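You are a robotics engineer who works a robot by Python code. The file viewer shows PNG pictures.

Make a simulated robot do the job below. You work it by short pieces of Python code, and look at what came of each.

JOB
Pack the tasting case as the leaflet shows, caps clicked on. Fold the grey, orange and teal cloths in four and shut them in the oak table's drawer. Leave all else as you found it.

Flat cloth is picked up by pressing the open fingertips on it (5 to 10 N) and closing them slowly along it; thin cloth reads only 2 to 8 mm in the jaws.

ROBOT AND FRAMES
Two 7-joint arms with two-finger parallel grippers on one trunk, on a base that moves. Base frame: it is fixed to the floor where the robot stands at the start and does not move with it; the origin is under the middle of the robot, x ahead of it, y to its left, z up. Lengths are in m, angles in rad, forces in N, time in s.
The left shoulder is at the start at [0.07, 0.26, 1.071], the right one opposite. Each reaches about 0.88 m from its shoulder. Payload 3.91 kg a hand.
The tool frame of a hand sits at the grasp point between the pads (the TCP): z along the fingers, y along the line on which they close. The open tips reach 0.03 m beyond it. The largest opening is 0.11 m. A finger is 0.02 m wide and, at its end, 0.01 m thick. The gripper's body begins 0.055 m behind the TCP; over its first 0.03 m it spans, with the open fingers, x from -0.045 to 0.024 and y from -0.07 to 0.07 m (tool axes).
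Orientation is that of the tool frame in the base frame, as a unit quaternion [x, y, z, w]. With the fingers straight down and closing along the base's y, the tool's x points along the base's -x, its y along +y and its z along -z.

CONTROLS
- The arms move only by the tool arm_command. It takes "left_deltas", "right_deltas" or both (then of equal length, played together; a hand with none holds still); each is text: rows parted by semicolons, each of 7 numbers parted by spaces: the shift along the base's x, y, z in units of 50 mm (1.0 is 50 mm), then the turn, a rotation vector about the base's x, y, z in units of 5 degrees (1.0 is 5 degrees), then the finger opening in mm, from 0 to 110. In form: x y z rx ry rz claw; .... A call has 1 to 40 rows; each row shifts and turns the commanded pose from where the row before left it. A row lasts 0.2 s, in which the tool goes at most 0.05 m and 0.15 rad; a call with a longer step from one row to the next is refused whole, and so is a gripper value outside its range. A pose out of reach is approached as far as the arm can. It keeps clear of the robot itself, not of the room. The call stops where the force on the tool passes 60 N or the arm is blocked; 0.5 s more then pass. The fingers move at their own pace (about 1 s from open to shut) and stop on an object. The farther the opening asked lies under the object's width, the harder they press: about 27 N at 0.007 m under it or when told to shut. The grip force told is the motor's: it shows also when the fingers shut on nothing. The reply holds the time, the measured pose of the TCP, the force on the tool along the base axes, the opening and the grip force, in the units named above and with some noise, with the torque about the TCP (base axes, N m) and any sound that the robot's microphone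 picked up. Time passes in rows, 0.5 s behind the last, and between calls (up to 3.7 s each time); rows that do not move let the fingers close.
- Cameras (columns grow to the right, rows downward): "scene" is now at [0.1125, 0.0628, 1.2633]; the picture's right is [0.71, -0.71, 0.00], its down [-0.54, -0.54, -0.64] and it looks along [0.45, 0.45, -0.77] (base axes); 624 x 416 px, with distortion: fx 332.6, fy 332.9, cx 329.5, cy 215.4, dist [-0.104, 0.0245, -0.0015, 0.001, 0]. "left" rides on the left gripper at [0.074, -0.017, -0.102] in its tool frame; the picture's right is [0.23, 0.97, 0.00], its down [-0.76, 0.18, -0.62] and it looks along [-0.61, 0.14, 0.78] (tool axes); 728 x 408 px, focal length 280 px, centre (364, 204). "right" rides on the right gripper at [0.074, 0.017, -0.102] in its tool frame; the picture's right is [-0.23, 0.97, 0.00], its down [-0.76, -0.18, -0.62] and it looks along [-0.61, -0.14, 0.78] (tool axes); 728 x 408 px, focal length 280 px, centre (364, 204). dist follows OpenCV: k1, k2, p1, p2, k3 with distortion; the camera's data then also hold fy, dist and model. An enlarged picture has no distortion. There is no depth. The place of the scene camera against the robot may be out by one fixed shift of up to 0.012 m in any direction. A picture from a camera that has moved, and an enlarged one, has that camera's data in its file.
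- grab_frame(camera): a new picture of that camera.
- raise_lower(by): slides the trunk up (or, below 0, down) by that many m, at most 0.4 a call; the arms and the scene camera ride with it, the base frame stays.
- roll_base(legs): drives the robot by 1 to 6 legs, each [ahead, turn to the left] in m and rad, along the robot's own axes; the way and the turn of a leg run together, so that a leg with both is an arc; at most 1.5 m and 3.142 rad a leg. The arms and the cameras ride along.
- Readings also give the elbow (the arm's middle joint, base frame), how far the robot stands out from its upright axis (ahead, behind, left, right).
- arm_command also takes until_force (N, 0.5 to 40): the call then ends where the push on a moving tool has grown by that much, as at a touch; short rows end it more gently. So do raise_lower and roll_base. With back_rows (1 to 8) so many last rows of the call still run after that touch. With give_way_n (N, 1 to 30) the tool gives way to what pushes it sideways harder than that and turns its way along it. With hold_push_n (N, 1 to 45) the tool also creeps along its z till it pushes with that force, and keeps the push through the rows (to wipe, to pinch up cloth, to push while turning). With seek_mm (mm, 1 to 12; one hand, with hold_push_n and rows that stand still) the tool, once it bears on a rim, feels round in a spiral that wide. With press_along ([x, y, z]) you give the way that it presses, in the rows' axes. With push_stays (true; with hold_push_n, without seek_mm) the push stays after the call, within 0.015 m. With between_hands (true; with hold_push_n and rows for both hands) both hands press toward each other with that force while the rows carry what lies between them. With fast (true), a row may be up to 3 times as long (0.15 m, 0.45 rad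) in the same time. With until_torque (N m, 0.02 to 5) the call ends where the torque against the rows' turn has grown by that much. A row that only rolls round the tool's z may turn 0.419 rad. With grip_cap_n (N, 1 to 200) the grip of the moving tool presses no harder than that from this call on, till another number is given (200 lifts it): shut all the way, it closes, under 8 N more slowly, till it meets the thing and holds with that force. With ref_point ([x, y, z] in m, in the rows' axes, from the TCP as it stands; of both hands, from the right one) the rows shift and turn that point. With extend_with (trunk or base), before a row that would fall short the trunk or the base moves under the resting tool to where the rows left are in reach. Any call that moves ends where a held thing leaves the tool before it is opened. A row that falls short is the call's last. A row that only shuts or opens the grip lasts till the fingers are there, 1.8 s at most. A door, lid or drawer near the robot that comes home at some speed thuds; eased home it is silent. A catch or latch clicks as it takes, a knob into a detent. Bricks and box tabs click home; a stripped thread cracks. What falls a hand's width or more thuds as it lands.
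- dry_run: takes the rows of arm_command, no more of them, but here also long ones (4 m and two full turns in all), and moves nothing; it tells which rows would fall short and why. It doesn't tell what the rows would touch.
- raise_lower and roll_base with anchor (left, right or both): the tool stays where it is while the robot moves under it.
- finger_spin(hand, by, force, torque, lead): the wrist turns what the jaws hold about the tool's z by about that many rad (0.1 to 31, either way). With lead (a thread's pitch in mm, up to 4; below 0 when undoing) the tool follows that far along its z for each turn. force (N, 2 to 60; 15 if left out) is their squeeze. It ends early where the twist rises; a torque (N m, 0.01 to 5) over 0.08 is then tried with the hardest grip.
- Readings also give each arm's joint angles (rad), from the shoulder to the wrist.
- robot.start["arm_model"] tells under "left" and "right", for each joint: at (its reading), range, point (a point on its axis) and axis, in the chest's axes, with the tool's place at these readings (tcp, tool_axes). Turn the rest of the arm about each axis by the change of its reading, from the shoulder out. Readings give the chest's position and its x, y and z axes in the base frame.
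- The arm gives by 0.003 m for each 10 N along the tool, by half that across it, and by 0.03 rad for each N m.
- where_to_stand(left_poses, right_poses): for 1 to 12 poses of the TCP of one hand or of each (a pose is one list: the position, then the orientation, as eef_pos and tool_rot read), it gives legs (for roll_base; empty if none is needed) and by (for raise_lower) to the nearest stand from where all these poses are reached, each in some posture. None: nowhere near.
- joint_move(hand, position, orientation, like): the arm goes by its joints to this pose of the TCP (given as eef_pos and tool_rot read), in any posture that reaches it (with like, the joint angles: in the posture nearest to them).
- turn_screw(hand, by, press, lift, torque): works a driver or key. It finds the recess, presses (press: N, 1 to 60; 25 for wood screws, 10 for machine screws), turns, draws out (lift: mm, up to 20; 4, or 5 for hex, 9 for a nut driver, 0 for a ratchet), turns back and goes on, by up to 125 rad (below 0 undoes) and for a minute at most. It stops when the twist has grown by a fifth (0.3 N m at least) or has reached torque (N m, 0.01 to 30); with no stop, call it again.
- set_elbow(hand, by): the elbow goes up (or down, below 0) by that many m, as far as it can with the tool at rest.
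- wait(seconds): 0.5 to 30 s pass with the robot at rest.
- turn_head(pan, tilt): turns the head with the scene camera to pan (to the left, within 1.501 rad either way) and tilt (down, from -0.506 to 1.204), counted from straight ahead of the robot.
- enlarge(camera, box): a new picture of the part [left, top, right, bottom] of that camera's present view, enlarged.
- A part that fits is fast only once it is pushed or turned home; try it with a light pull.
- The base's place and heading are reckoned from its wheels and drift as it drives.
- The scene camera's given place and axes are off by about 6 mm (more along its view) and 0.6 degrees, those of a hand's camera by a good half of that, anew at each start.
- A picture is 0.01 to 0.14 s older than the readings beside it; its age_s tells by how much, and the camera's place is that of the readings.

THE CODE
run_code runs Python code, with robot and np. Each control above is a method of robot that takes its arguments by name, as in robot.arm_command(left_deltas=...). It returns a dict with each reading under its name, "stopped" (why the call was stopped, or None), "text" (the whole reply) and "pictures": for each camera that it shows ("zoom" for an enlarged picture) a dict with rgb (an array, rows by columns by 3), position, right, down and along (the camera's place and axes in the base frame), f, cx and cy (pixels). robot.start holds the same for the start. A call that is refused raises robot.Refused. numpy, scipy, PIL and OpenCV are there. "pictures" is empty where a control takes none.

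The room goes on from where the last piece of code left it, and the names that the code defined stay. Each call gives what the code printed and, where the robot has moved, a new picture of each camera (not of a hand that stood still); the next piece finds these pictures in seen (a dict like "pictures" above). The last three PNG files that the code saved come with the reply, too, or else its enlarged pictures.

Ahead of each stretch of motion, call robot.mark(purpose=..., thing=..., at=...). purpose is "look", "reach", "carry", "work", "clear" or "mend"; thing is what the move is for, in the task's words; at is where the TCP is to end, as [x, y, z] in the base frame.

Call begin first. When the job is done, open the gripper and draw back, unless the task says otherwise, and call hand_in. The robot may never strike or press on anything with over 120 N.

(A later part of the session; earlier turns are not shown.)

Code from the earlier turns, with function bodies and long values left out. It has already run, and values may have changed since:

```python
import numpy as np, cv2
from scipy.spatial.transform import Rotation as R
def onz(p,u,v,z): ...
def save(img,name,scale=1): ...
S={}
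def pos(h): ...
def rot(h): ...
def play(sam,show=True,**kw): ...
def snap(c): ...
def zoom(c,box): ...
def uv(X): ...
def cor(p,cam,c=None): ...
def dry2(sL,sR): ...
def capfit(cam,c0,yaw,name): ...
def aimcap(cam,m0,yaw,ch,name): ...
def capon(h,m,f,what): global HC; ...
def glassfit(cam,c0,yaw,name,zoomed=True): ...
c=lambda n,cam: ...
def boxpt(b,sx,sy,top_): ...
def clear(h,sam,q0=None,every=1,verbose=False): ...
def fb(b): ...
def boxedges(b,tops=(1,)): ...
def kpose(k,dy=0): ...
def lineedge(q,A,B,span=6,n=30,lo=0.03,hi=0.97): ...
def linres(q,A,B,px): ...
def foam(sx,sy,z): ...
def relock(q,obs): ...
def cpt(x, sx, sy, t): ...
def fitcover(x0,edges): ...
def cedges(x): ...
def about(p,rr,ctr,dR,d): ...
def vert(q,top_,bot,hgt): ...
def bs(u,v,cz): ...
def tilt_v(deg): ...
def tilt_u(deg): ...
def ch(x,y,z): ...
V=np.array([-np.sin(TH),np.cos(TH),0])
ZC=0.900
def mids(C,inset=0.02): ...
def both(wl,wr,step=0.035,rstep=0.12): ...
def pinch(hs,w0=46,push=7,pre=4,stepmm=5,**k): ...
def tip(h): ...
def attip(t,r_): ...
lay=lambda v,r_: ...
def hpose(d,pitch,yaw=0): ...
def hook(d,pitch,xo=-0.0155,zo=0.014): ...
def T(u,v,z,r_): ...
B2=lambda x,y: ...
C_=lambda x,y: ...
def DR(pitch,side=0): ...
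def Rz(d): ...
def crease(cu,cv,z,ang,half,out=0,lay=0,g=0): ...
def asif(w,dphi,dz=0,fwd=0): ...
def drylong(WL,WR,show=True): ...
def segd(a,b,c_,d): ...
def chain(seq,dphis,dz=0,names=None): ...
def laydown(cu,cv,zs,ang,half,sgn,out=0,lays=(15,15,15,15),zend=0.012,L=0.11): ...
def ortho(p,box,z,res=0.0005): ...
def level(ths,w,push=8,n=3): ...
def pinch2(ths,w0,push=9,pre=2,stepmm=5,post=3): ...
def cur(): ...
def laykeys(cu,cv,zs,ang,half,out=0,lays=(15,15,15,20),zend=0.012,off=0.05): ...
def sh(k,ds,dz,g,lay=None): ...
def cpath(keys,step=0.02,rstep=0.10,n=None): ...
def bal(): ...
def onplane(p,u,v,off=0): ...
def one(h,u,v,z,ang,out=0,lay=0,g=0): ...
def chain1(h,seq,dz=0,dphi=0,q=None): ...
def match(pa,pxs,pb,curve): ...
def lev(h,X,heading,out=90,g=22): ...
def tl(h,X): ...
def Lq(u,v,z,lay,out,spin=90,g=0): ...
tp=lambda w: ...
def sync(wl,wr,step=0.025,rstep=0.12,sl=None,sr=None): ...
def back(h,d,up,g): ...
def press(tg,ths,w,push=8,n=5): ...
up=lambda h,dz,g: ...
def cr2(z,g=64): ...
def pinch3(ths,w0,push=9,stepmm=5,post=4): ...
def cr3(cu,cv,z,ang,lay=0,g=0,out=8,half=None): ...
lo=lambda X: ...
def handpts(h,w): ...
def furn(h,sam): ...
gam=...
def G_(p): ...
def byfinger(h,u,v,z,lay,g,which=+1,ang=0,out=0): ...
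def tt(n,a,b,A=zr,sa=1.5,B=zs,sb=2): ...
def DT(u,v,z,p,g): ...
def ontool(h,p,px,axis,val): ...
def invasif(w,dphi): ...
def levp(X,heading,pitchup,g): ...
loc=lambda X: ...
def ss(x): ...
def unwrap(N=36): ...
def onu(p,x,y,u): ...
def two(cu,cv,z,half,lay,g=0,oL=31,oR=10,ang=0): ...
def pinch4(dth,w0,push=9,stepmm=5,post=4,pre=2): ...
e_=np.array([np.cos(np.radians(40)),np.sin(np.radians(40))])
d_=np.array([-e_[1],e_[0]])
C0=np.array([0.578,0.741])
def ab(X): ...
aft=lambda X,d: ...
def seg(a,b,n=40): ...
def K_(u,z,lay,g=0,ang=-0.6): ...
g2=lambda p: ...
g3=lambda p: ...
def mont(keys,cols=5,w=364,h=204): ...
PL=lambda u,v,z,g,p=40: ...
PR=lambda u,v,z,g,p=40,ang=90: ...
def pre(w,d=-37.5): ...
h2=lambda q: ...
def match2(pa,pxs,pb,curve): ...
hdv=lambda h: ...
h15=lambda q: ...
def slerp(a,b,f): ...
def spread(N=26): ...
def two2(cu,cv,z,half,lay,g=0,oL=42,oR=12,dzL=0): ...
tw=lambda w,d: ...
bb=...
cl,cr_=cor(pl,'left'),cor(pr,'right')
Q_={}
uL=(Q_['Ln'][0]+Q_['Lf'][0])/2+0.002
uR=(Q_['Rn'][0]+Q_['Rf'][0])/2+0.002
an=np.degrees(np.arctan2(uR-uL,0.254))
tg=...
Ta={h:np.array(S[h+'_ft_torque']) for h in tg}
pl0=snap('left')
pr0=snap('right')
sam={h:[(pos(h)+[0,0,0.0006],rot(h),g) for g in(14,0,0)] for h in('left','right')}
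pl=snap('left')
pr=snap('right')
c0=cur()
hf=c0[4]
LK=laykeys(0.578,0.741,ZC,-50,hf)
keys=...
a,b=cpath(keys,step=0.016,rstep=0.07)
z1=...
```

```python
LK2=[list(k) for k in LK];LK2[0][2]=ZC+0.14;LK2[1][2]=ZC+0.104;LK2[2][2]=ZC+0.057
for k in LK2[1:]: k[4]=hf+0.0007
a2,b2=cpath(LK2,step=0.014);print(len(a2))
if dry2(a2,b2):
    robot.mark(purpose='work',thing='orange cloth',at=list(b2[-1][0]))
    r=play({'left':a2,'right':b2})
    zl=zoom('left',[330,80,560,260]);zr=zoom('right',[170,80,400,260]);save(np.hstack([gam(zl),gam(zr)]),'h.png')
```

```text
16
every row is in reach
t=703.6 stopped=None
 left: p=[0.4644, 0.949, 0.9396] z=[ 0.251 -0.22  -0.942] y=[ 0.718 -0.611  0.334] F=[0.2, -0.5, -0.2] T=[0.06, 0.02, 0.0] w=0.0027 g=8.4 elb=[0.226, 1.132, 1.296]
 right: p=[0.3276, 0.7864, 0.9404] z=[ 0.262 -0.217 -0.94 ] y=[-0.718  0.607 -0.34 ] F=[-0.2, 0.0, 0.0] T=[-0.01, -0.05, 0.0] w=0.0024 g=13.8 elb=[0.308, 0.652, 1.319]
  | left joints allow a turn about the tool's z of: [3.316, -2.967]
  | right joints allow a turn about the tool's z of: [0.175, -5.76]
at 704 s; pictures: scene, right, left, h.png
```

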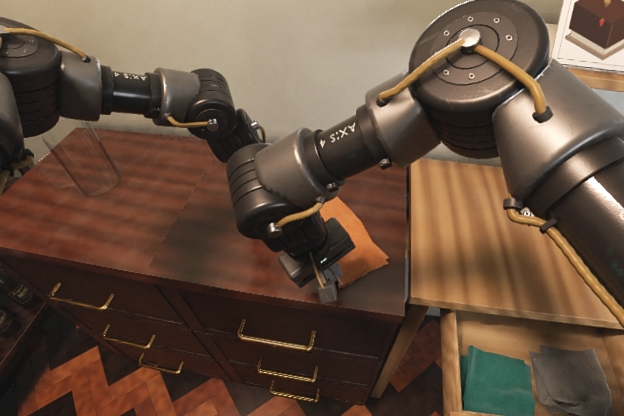

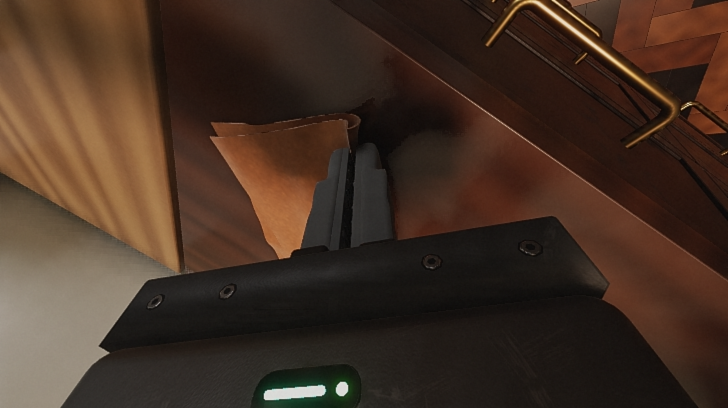

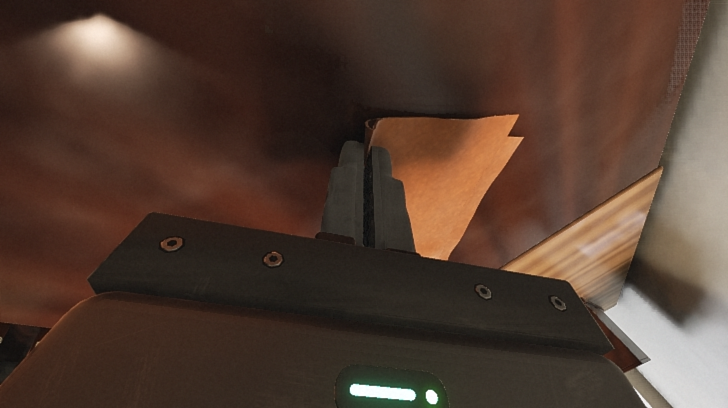

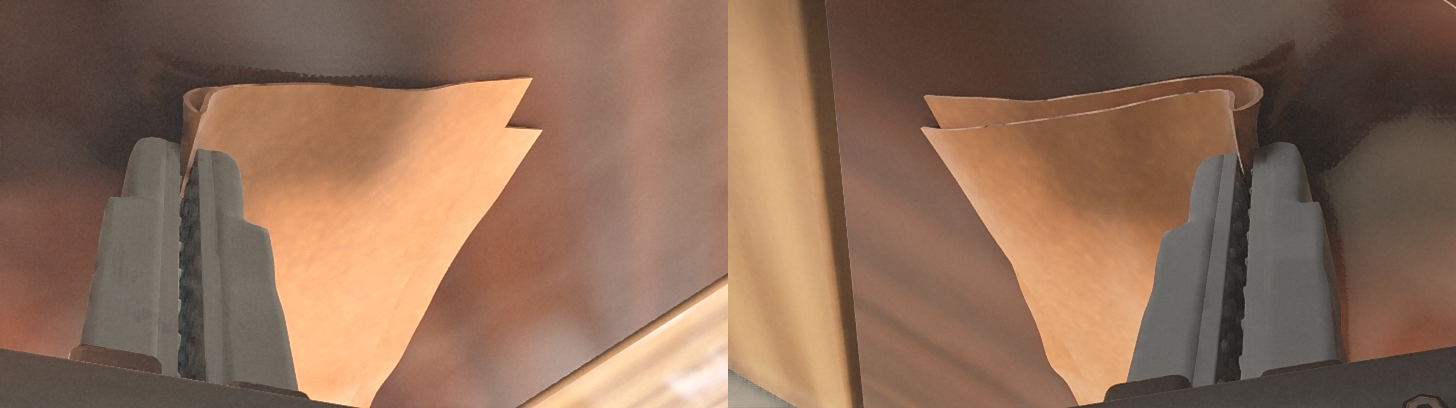

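```python
k0=list(LK2[-1]);k0[7]=22
keys=[k0,sh(k0,0.014,0.010,22),sh(k0,0.02,0.045,30,12),[0.562,0.76,ZC+0.07,-15,0.09,4,0,48],[0.578,0.741,ZC+0.055,40,0.043,8,0,60]]
a,b=cpath(keys,step=0.016,rstep=0.09);s0=crease(*k0);a=[s0[0]]*2+a;b=[s0[1]]*2+b;print(len(a))
if dry2(a,b):
    robot.mark(purpose='clear',thing='orange cloth',at=list(b[9][0]))
    r=play({'left':a,'right':b})
    pl=snap('left');pr=snap('right');z1=zoom('scene',[240,150,460,320])
    bb=(0.42,0.74,0.58,0.90)
    save(np.hstack([ortho(G_(cor(p,n)),bb,ZC+0.004,0.0006) for p,n in((z1,'scene'),(pl,'left'),(pr,'right'))]),'oo.png')
    zr=zoom('right',[140,10,600,200]);zl=zoom('left',[120,20,580,210]);save(np.vstack([gam(zr),gam(zl)]),'h.png',1.6)
```

```text
26
every row is in reach
t=709.2 stopped=None
 left: p=[0.406, 0.8606, 0.9851] z=[ 0.103 -0.089 -0.991] y=[ 0.646  0.764 -0.001] F=[0.1, -0.5, -0.3] T=[0.06, 0.0, -0.01] w=0.0597 g=0.0 elb=[0.256, 1.077, 1.308]
 right: p=[0.4783, 0.799, 0.9854] z=[-0.103  0.091 -0.991] y=[-0.649 -0.761 -0.003] F=[-0.5, -0.1, -0.4] T=[0.03, -0.06, -0.02] w=0.0583 g=0.1 elb=[0.3541, 0.583, 1.322]
  | left joints allow a turn about the tool's z of: [5.236, -0.873]
  | right joints allow a turn about the tool's z of: [2.618, -4.014]
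at 709 s; pictures: scene, right, left, oo.png, h.png
```

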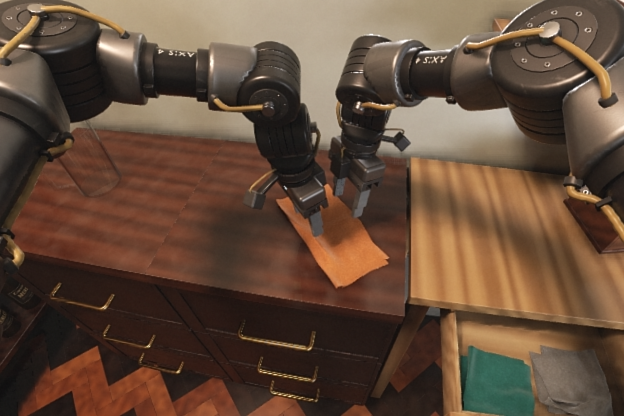

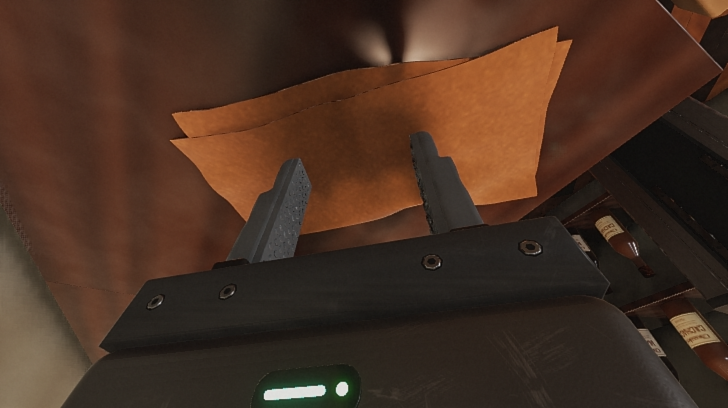

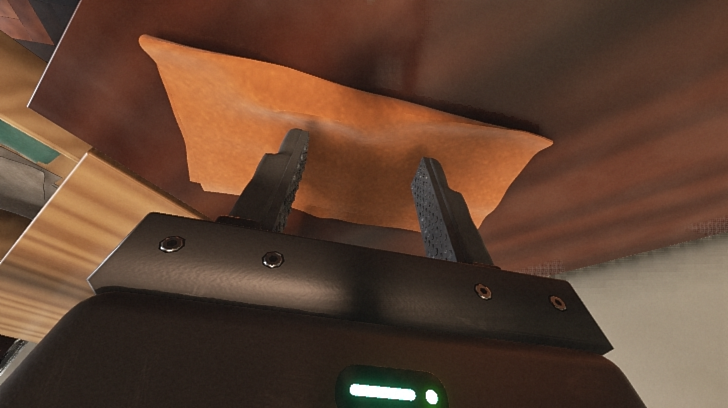

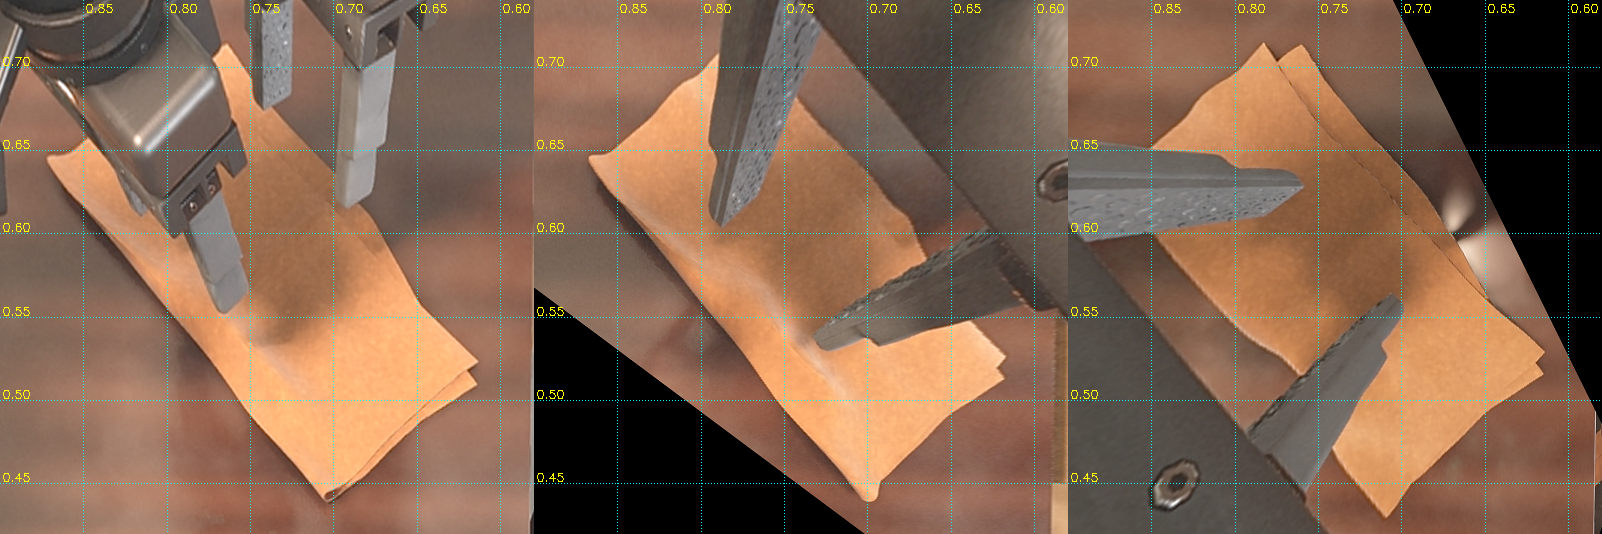

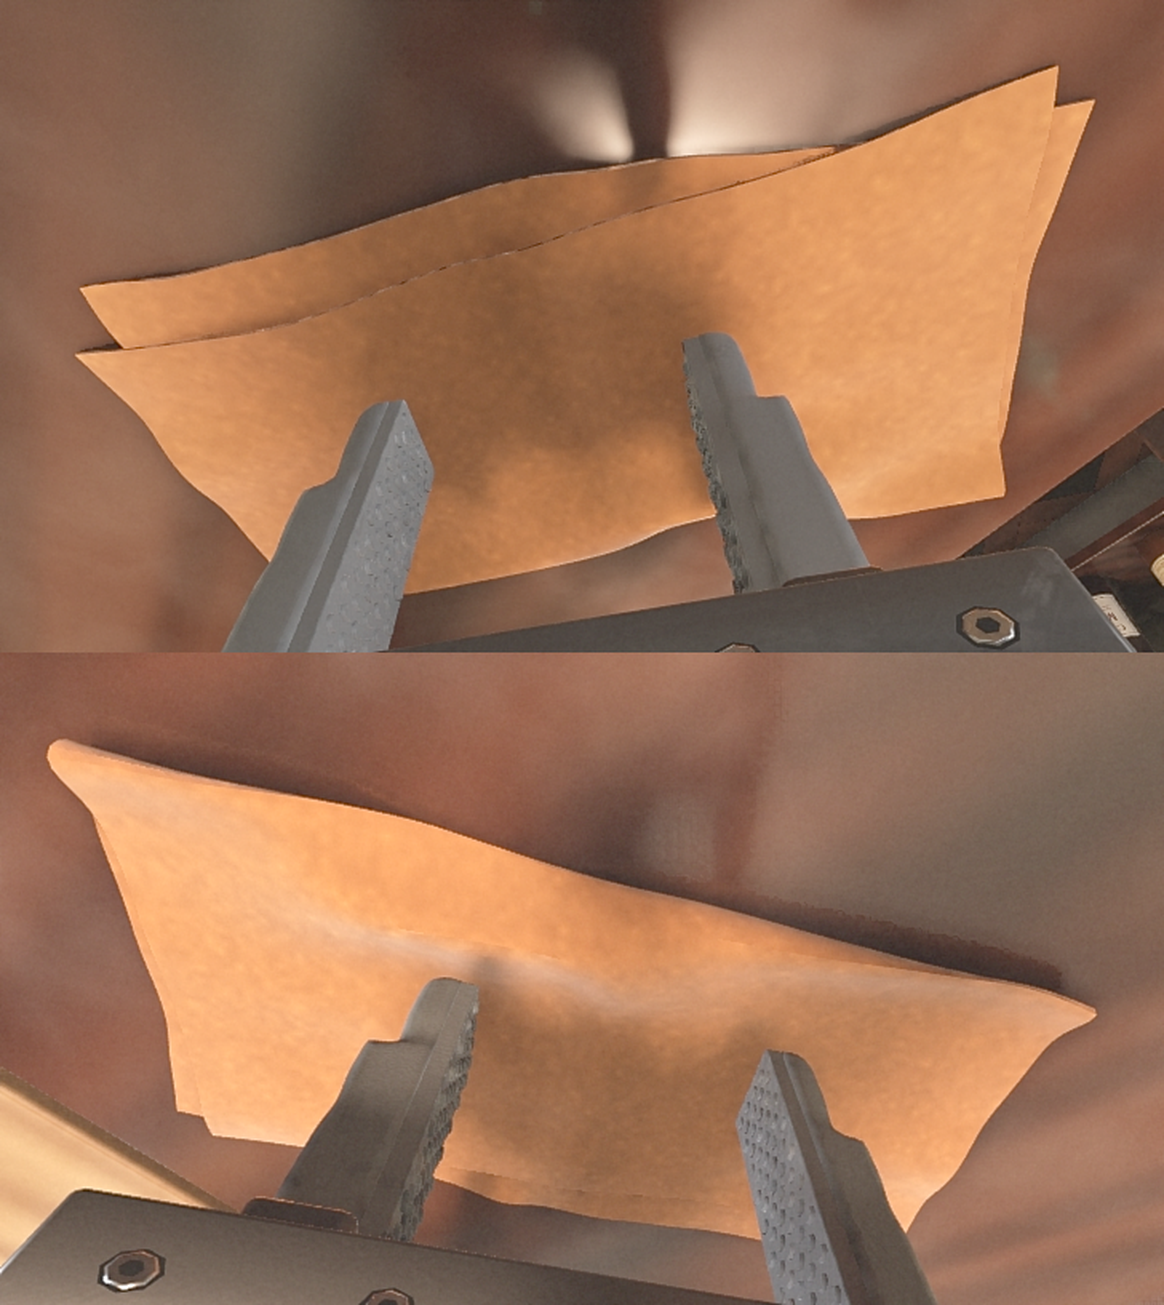

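```python
cl,cr_=cor(pl,'left'),cor(pr,'right')
for n,p,q,z in(('L near',cl,(140,39),0.008),('L far',cl,(553,142),0.008),('L mid',cl,(355,88),0.010),('R far bot',cr_,(171,114),0.002),('R far top',cr_,(169,140),0.003),('R near top',cr_,(558,26),0.003),('R near bottom',cr_,(572,40),0.002),('R mid bot',cr_,(350,70),0.002),('R mid top',cr_,(350,97),0.003),('top a',cr_,(300,113),0.003),('top b',cr_,(405,80),0.003),('bot a',cr_,(300,84),0.002),('bot b',cr_,(405,62),0.002)): print(n,ab(onz(p,*q,ZC+z)))
czs=cor(z1,'scene');save(G_(z1),'z1.png',2)
```

```text
L near [-0.1303  0.0577]
L far [0.1297 0.0556]
L mid [-0.0095  0.0604]
R far bot [ 0.1182 -0.0715]
R far top [ 0.1328 -0.0552]
R near top [-0.1198 -0.0651]
R near bottom [-0.1299 -0.0553]
R mid bot [-0.0039 -0.0699]
R mid top [ 0.0005 -0.0543]
top a [ 0.0355 -0.0518]
top b [-0.035  -0.0564]
bot a [ 0.0282 -0.0693]
bot b [-0.0365 -0.0664]
at 709 s; pictures: z1.png
```

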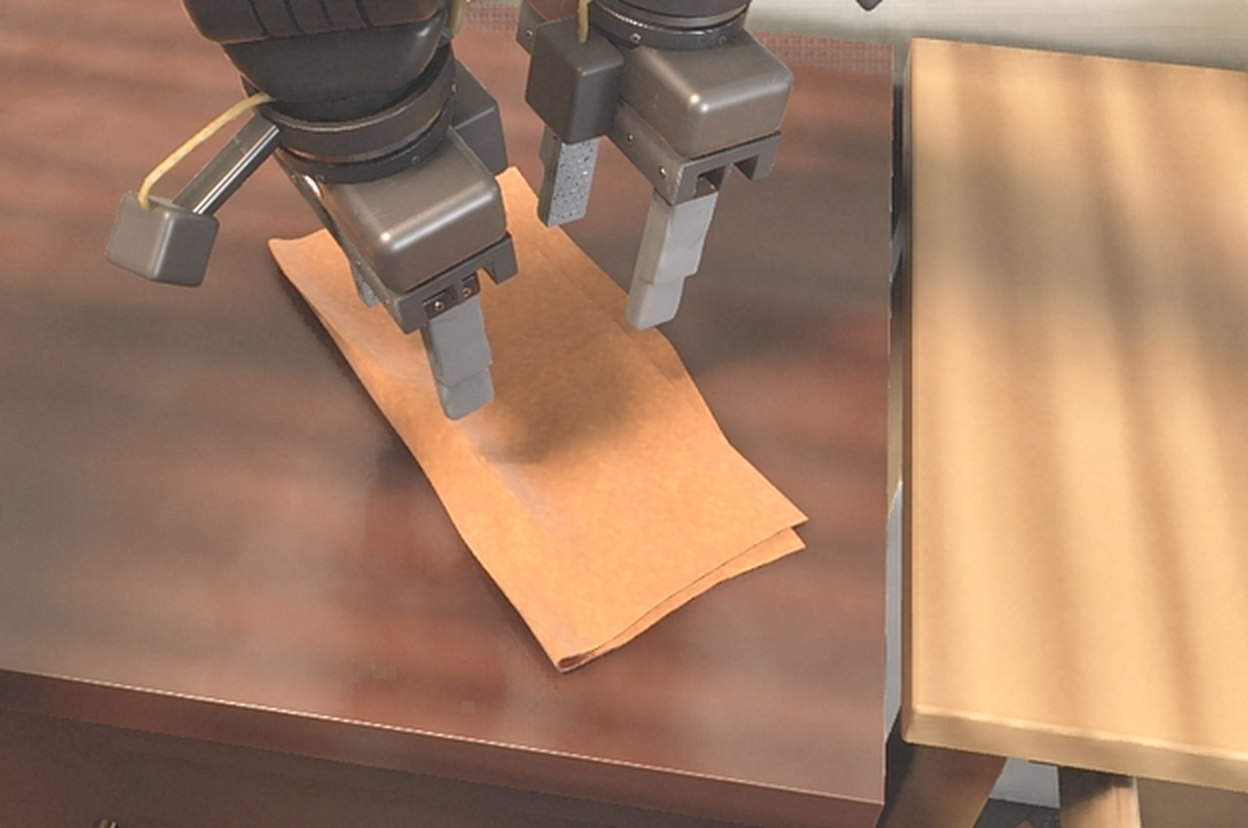

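```python
cc=C0+0.005*e_-0.001*d_
hf2=0.0375;OUT=9
L_,R_=crease(cc[0],cc[1],ZC+0.005,40,hf2,OUT,0,60);tg={'left':L_,'right':R_}
a,b=sync([L_],[R_],step=0.014)
print(min(np.linalg.norm(handpts('left',x)[:,None]-handpts('right',y)[None],axis=2).min() for x,y in zip(a,b)))
if dry2(a,b):
    robot.mark(purpose='reach',thing='orange cloth',at=list(R_[0]))
    Ta={h:np.array(S[h+'_ft_torque']) for h in tg}
    play({'left':a,'right':b})
    T0={h:(Ta[h]+np.array(S[h+'_ft_torque']))/2 for h in tg}
    press(tg,{'left':0.004,'right':0.004},60,push=8,n=5)
```

```text
0.012705531815348236
every row is in reach
t=711.0 stopped=None
 left: p=[0.4138, 0.8595, 0.9351] z=[ 0.124 -0.101 -0.987] y=[0.646 0.763 0.003] F=[0.2, -0.6, 0.3] T=[0.04, -0.01, 0.01] w=0.0594 g=0.1 elb=[0.261, 1.074, 1.27]
 right: p=[0.4784, 0.8054, 0.9343] z=[-0.121  0.104 -0.987] y=[-0.648 -0.762 -0.001] F=[-0.7, -0.1, 0.0] T=[0.02, -0.07, -0.02] w=0.0583 g=0.1 elb=[0.355, 0.592, 1.276]
  | left joints allow a turn about the tool's z of: [3.142, -1.047]
  | right joints allow a turn about the tool's z of: [2.618, -3.142]
left F [0.6 0.5 8.9] T about crease -0.036 centre of pressure (far +) 0.0015 tip [0.5583 0.7714 0.9033] y.z 0.0002
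right F [ 0.9 -0.7  7.8] T about crease 0.039 centre of pressure (far +) -0.0052 tip [0.6065 0.715  0.9037] y.z 0.0007
at 712 s; pictures: scene, right, left
```

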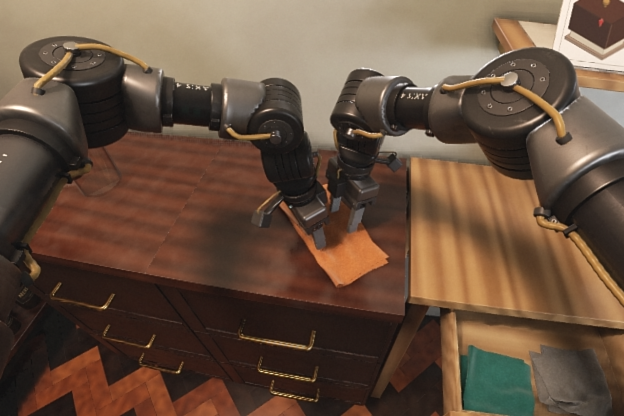

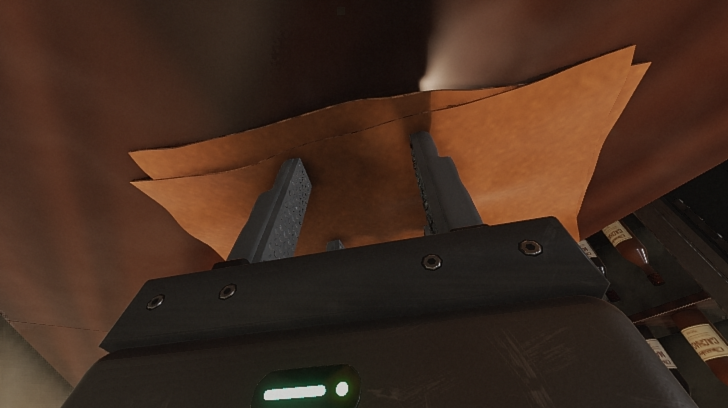

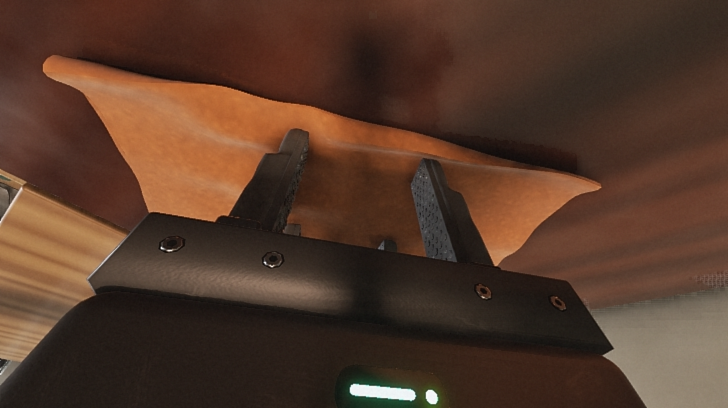

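```python
robot.mark(purpose='work',thing='orange cloth',at=list(pos('right')))
def closeto(ws,push=8.5,dth=None,**kw):
    sam={}
    for h in('left','right'):
        x=rot(h).apply([1,0,0]);r_=R.from_rotvec(x*np.sign(x@V)*(dth or {}).get(h,0))*rot(h)
        sam[h]=[(attip(tip(h),r_)[0],r_,float(w)) for w in ws]
    return play(sam,hold_push_n=push,**kw)
closeto([60,55,50,45,40,35],dth={'right':0.001})
zl=zoom('left',[230,60,500,210]);zr=zoom('right',[230,60,500,210])
save(np.hstack([gam(zl),gam(zr)]),'h.png')
```

```text
t=715.4 stopped=None
 left: p=[0.4138, 0.8581, 0.9328] z=[ 0.122 -0.102 -0.987] y=[0.646 0.763 0.001] F=[-0.1, -0.2, 8.8] T=[0.13, 0.09, 0.0] w=0.0351 g=0.0 elb=[0.262, 1.073, 1.267]
 right: p=[0.477, 0.806, 0.9333] z=[-0.121  0.104 -0.987] y=[-0.648 -0.762 -0.001] F=[0.5, 0.8, 9.0] T=[0.03, -0.07, -0.03] w=0.0343 g=0.4 elb=[0.354, 0.595, 1.273]
  | left joints allow a turn about the tool's z of: [2.967, -1.047]
  | right joints allow a turn about the tool's z of: [2.443, -2.967]
at 715 s; pictures: scene, right, left, h.png
```

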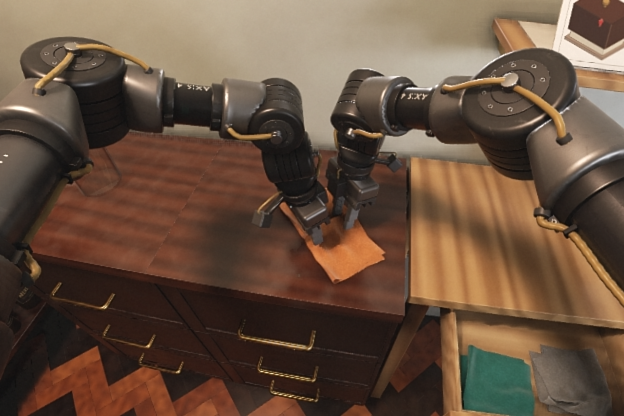

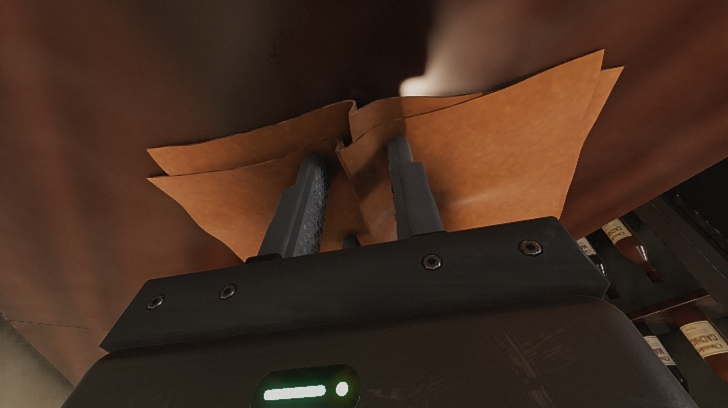

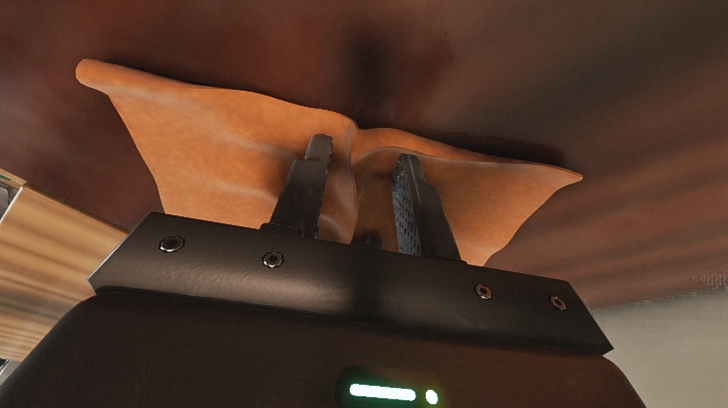

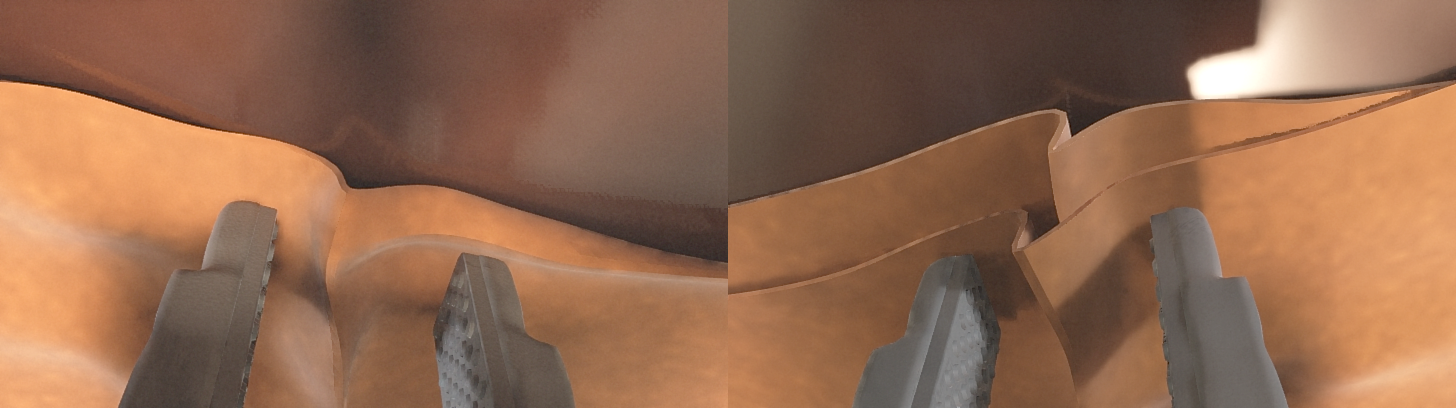

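```python
robot.mark(purpose='work',thing='orange cloth',at=list(pos('right')))
closeto([30,25,21,17.5,14])
zl=zoom('left',[260,70,480,200]);zr=zoom('right',[250,70,470,200])
save(np.hstack([gam(zl),gam(zr)]),'h.png')
```

```text
t=717.5 stopped=None
 left: p=[0.4136, 0.8581, 0.9329] z=[ 0.123 -0.1   -0.987] y=[0.643 0.766 0.002] F=[0.2, 0.1, 8.8] T=[0.09, 0.01, -0.01] w=0.0146 g=2.9 elb=[0.262, 1.073, 1.267]
 right: p=[0.4767, 0.8062, 0.9333] z=[-0.123  0.094 -0.988] y=[-0.642 -0.766  0.007] F=[-1.3, -1.8, 7.4] T=[-0.02, -0.03, -0.04] w=0.0135 g=2.8 elb=[0.352, 0.599, 1.273]
  | left joints allow a turn about the tool's z of: [2.967, -1.047]
  | right joints allow a turn about the tool's z of: [2.443, -2.967]
at 718 s; pictures: scene, right, left, h.png
```

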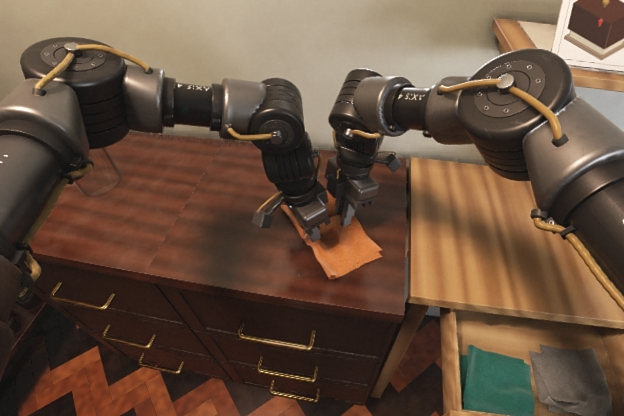

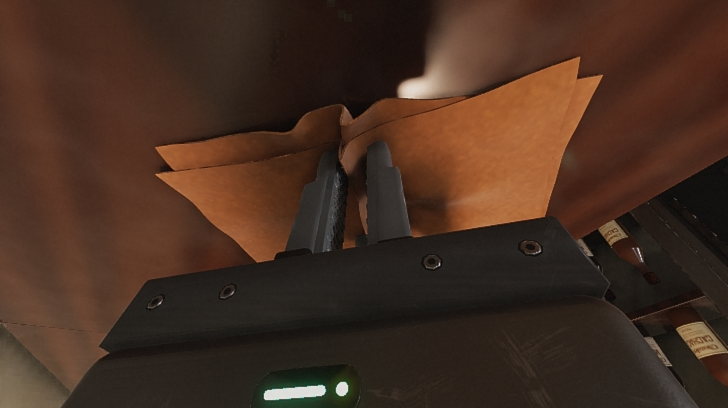

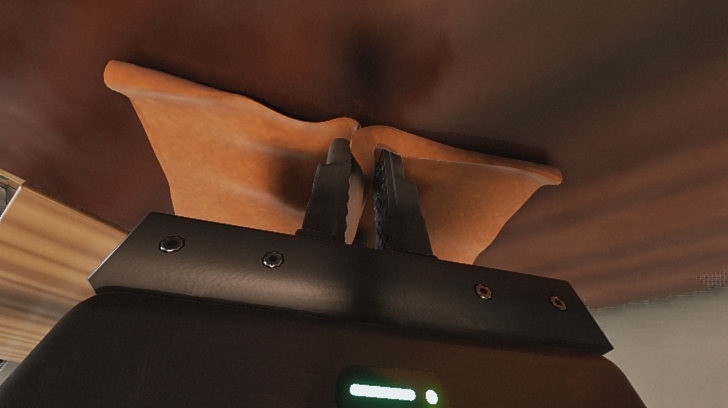

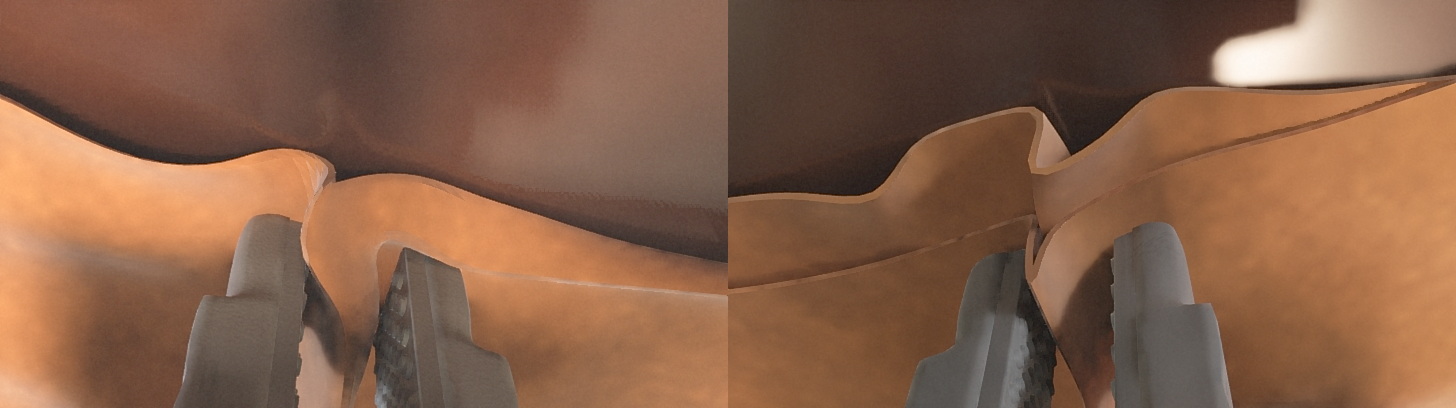

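```python
robot.mark(purpose='work',thing='orange cloth',at=list(pos('right')))
sam={h:[(pos(h)+[0,0,0.0006],rot(h),g) for g in(14,0,0)] for h in('left','right')}
r=play(sam,hold_push_n=2.5,grip_cap_n=7.5)
pl=snap('left');pr=snap('right');cl,cr_=cor(pl,'left'),cor(pr,'right')
zl=zoom('left',[260,70,480,200]);zr=zoom('right',[250,70,470,200])
save(np.hstack([gam(zl),gam(zr)]),'h.png')
```

```text
t=719.5 stopped=None
 left: p=[0.4136, 0.8586, 0.9331] z=[ 0.12  -0.103 -0.987] y=[ 0.643  0.766 -0.002] F=[1.0, -0.9, 2.5] T=[0.09, 0.01, -0.01] w=0.0035 g=9.0 elb=[0.261, 1.074, 1.267]
 right: p=[0.4775, 0.8062, 0.9334] z=[-0.122  0.095 -0.988] y=[-0.641 -0.768  0.005] F=[-0.9, 1.2, 3.9] T=[0.03, 0.01, -0.01] w=0.0038 g=6.8 elb=[0.353, 0.597, 1.274]
  | left joints allow a turn about the tool's z of: [2.967, -1.047]
  | right joints allow a turn about the tool's z of: [2.618, -3.142]
at 720 s; pictures: scene, right, left, h.png
```

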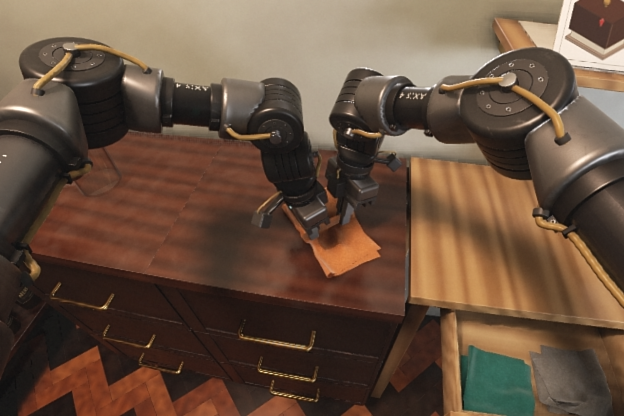

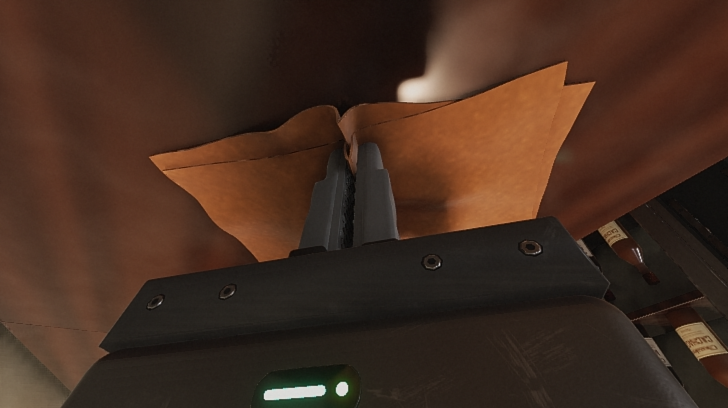

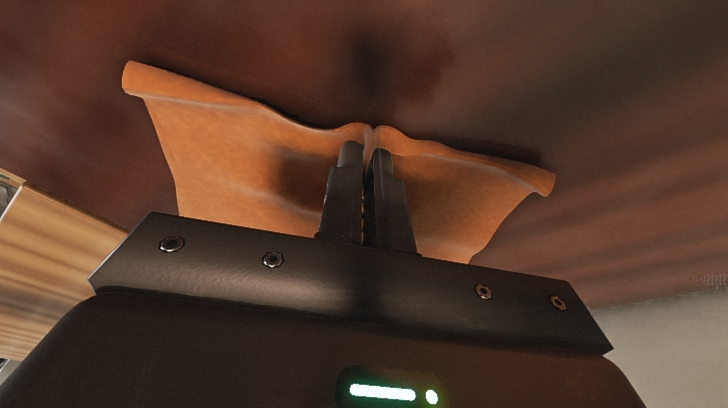

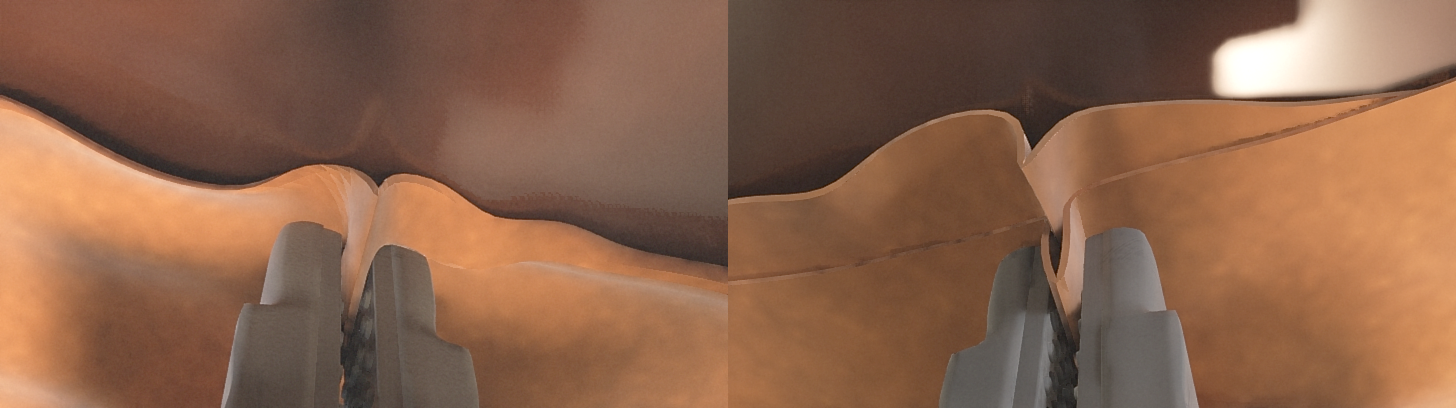

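```python
c0=cur();print(np.round(c0,4));hf2=0.0365
k=[c0[0],c0[1],ZC+0.045,40,hf2,OUT,0,0]
L_,R_=crease(*k)
a,b=sync([L_],[R_],step=0.011)
a=[(pos('left'),rot('left'),0)]+a;b=[(pos('right'),rot('right'),0)]+b
robot.mark(purpose='work',thing='orange cloth',at=list(R_[0]))
play({'left':a,'right':b},grip_cap_n=22)
zl=zoom('left',[190,20,540,216]);zr=zoom('right',[180,20,530,216])
save(np.hstack([gam(zl),gam(zr)]),'h.png')
```

```text
[ 0.582   0.7433  0.9036 40.7442  0.0366]
t=721.3 stopped=None
 left: p=[0.415, 0.8592, 0.9733] z=[ 0.116 -0.096 -0.989] y=[0.651 0.759 0.002] F=[0.2, -0.8, -0.4] T=[0.08, -0.01, -0.02] w=0.003 g=27.6 elb=[0.258, 1.075, 1.293]
 right: p=[0.4777, 0.8059, 0.9733] z=[-0.123  0.105 -0.987] y=[-0.648 -0.762 -0.   ] F=[-0.3, 0.0, -0.6] T=[0.06, -0.01, -0.03] w=0.0032 g=26.9 elb=[0.354, 0.588, 1.303]
  | left joints allow a turn about the tool's z of: [3.142, -1.047]
  | right joints allow a turn about the tool's z of: [2.618, -2.967]
at 721 s; pictures: scene, right, left, h.png
```

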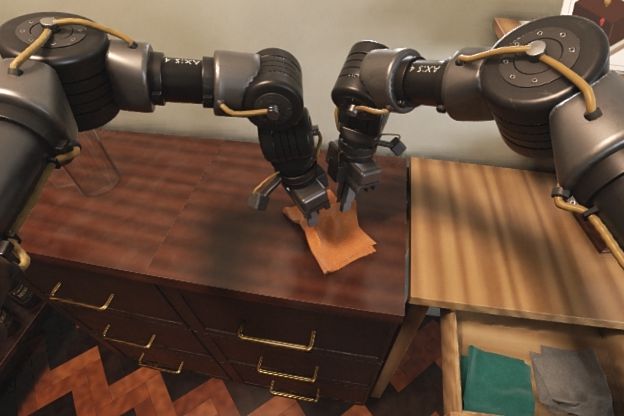

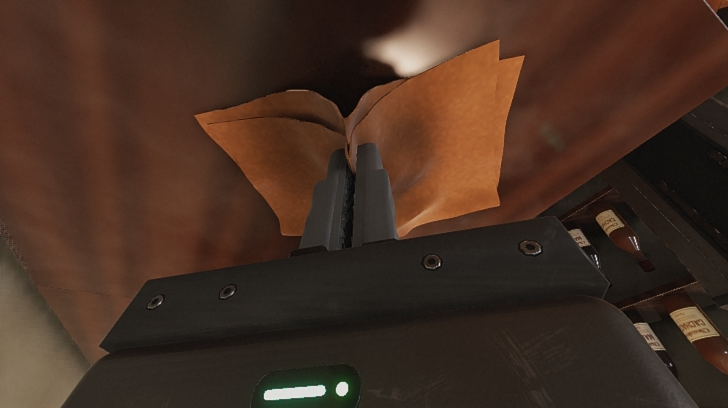

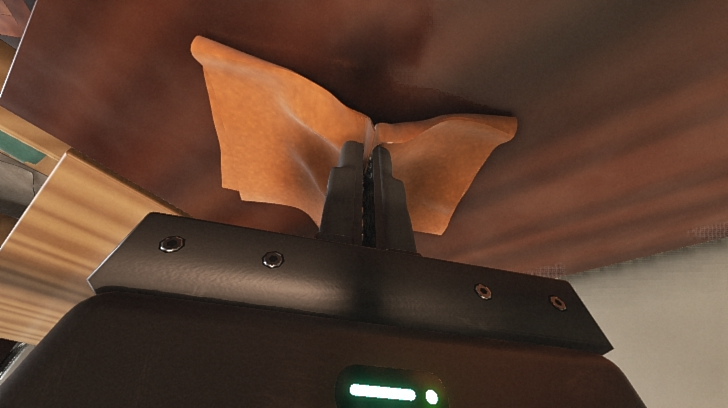

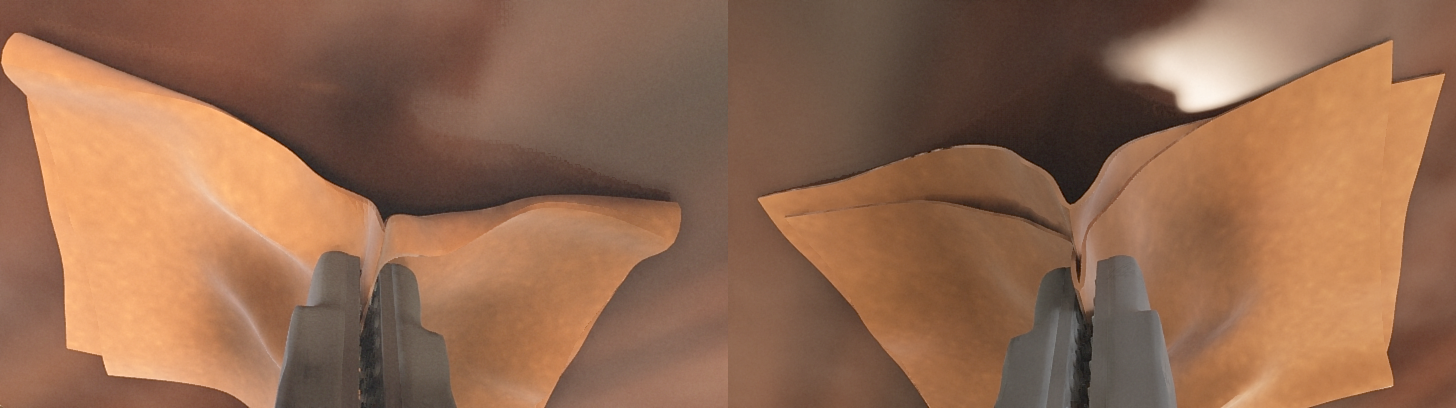

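```python
c0=cur()
keys=[[c0[0],c0[1],c0[2],40,hf2,OUT,0,0],[c0[0]-0.002,c0[1],ZC+0.13,40,hf2,OUT,0,0],[0.55,0.728,1.055,39,hf2,OUT,0,0],[0.478,0.690,1.06,37,hf2,OUT,0,0]]
a,b=cpath(keys,step=0.016);print(len(a))
if dry2(a,b):
    robot.mark(purpose='carry',thing='orange cloth',at=list(b[-1][0]))
    play({'left':a,'right':b})
    zl=zoom('left',[250,0,490,200]);zr=zoom('right',[240,0,480,200])
    save(np.hstack([gam(zl),gam(zr)]),'h.png')
    z1=zoom('scene',[290,190,420,300]);save(G_(z1),'z1.png',1.5)
```

```text
16
every row is in reach
t=725.1 stopped=None
 left: p=[0.3219, 0.7902, 1.0891] z=[ 0.11  -0.112 -0.988] y=[ 0.684  0.73  -0.007] F=[1.2, -1.4, -0.3] T=[0.03, -0.03, 0.0] w=0.003 g=26.8 elb=[0.243, 1.049, 1.389]
 right: p=[0.3823, 0.7333, 1.089] z=[-0.116  0.108 -0.987] y=[-0.684 -0.729  0.001] F=[-1.4, 1.0, -0.6] T=[0.07, -0.01, 0.0] w=0.0032 g=27.2 elb=[0.366, 0.468, 1.401]
  | left joints allow a turn about the tool's z of: [3.142, -0.524]
  | right joints allow a turn about the tool's z of: [2.094, -3.142]
at 725 s; pictures: scene, right, left, h.png, z1.png
```

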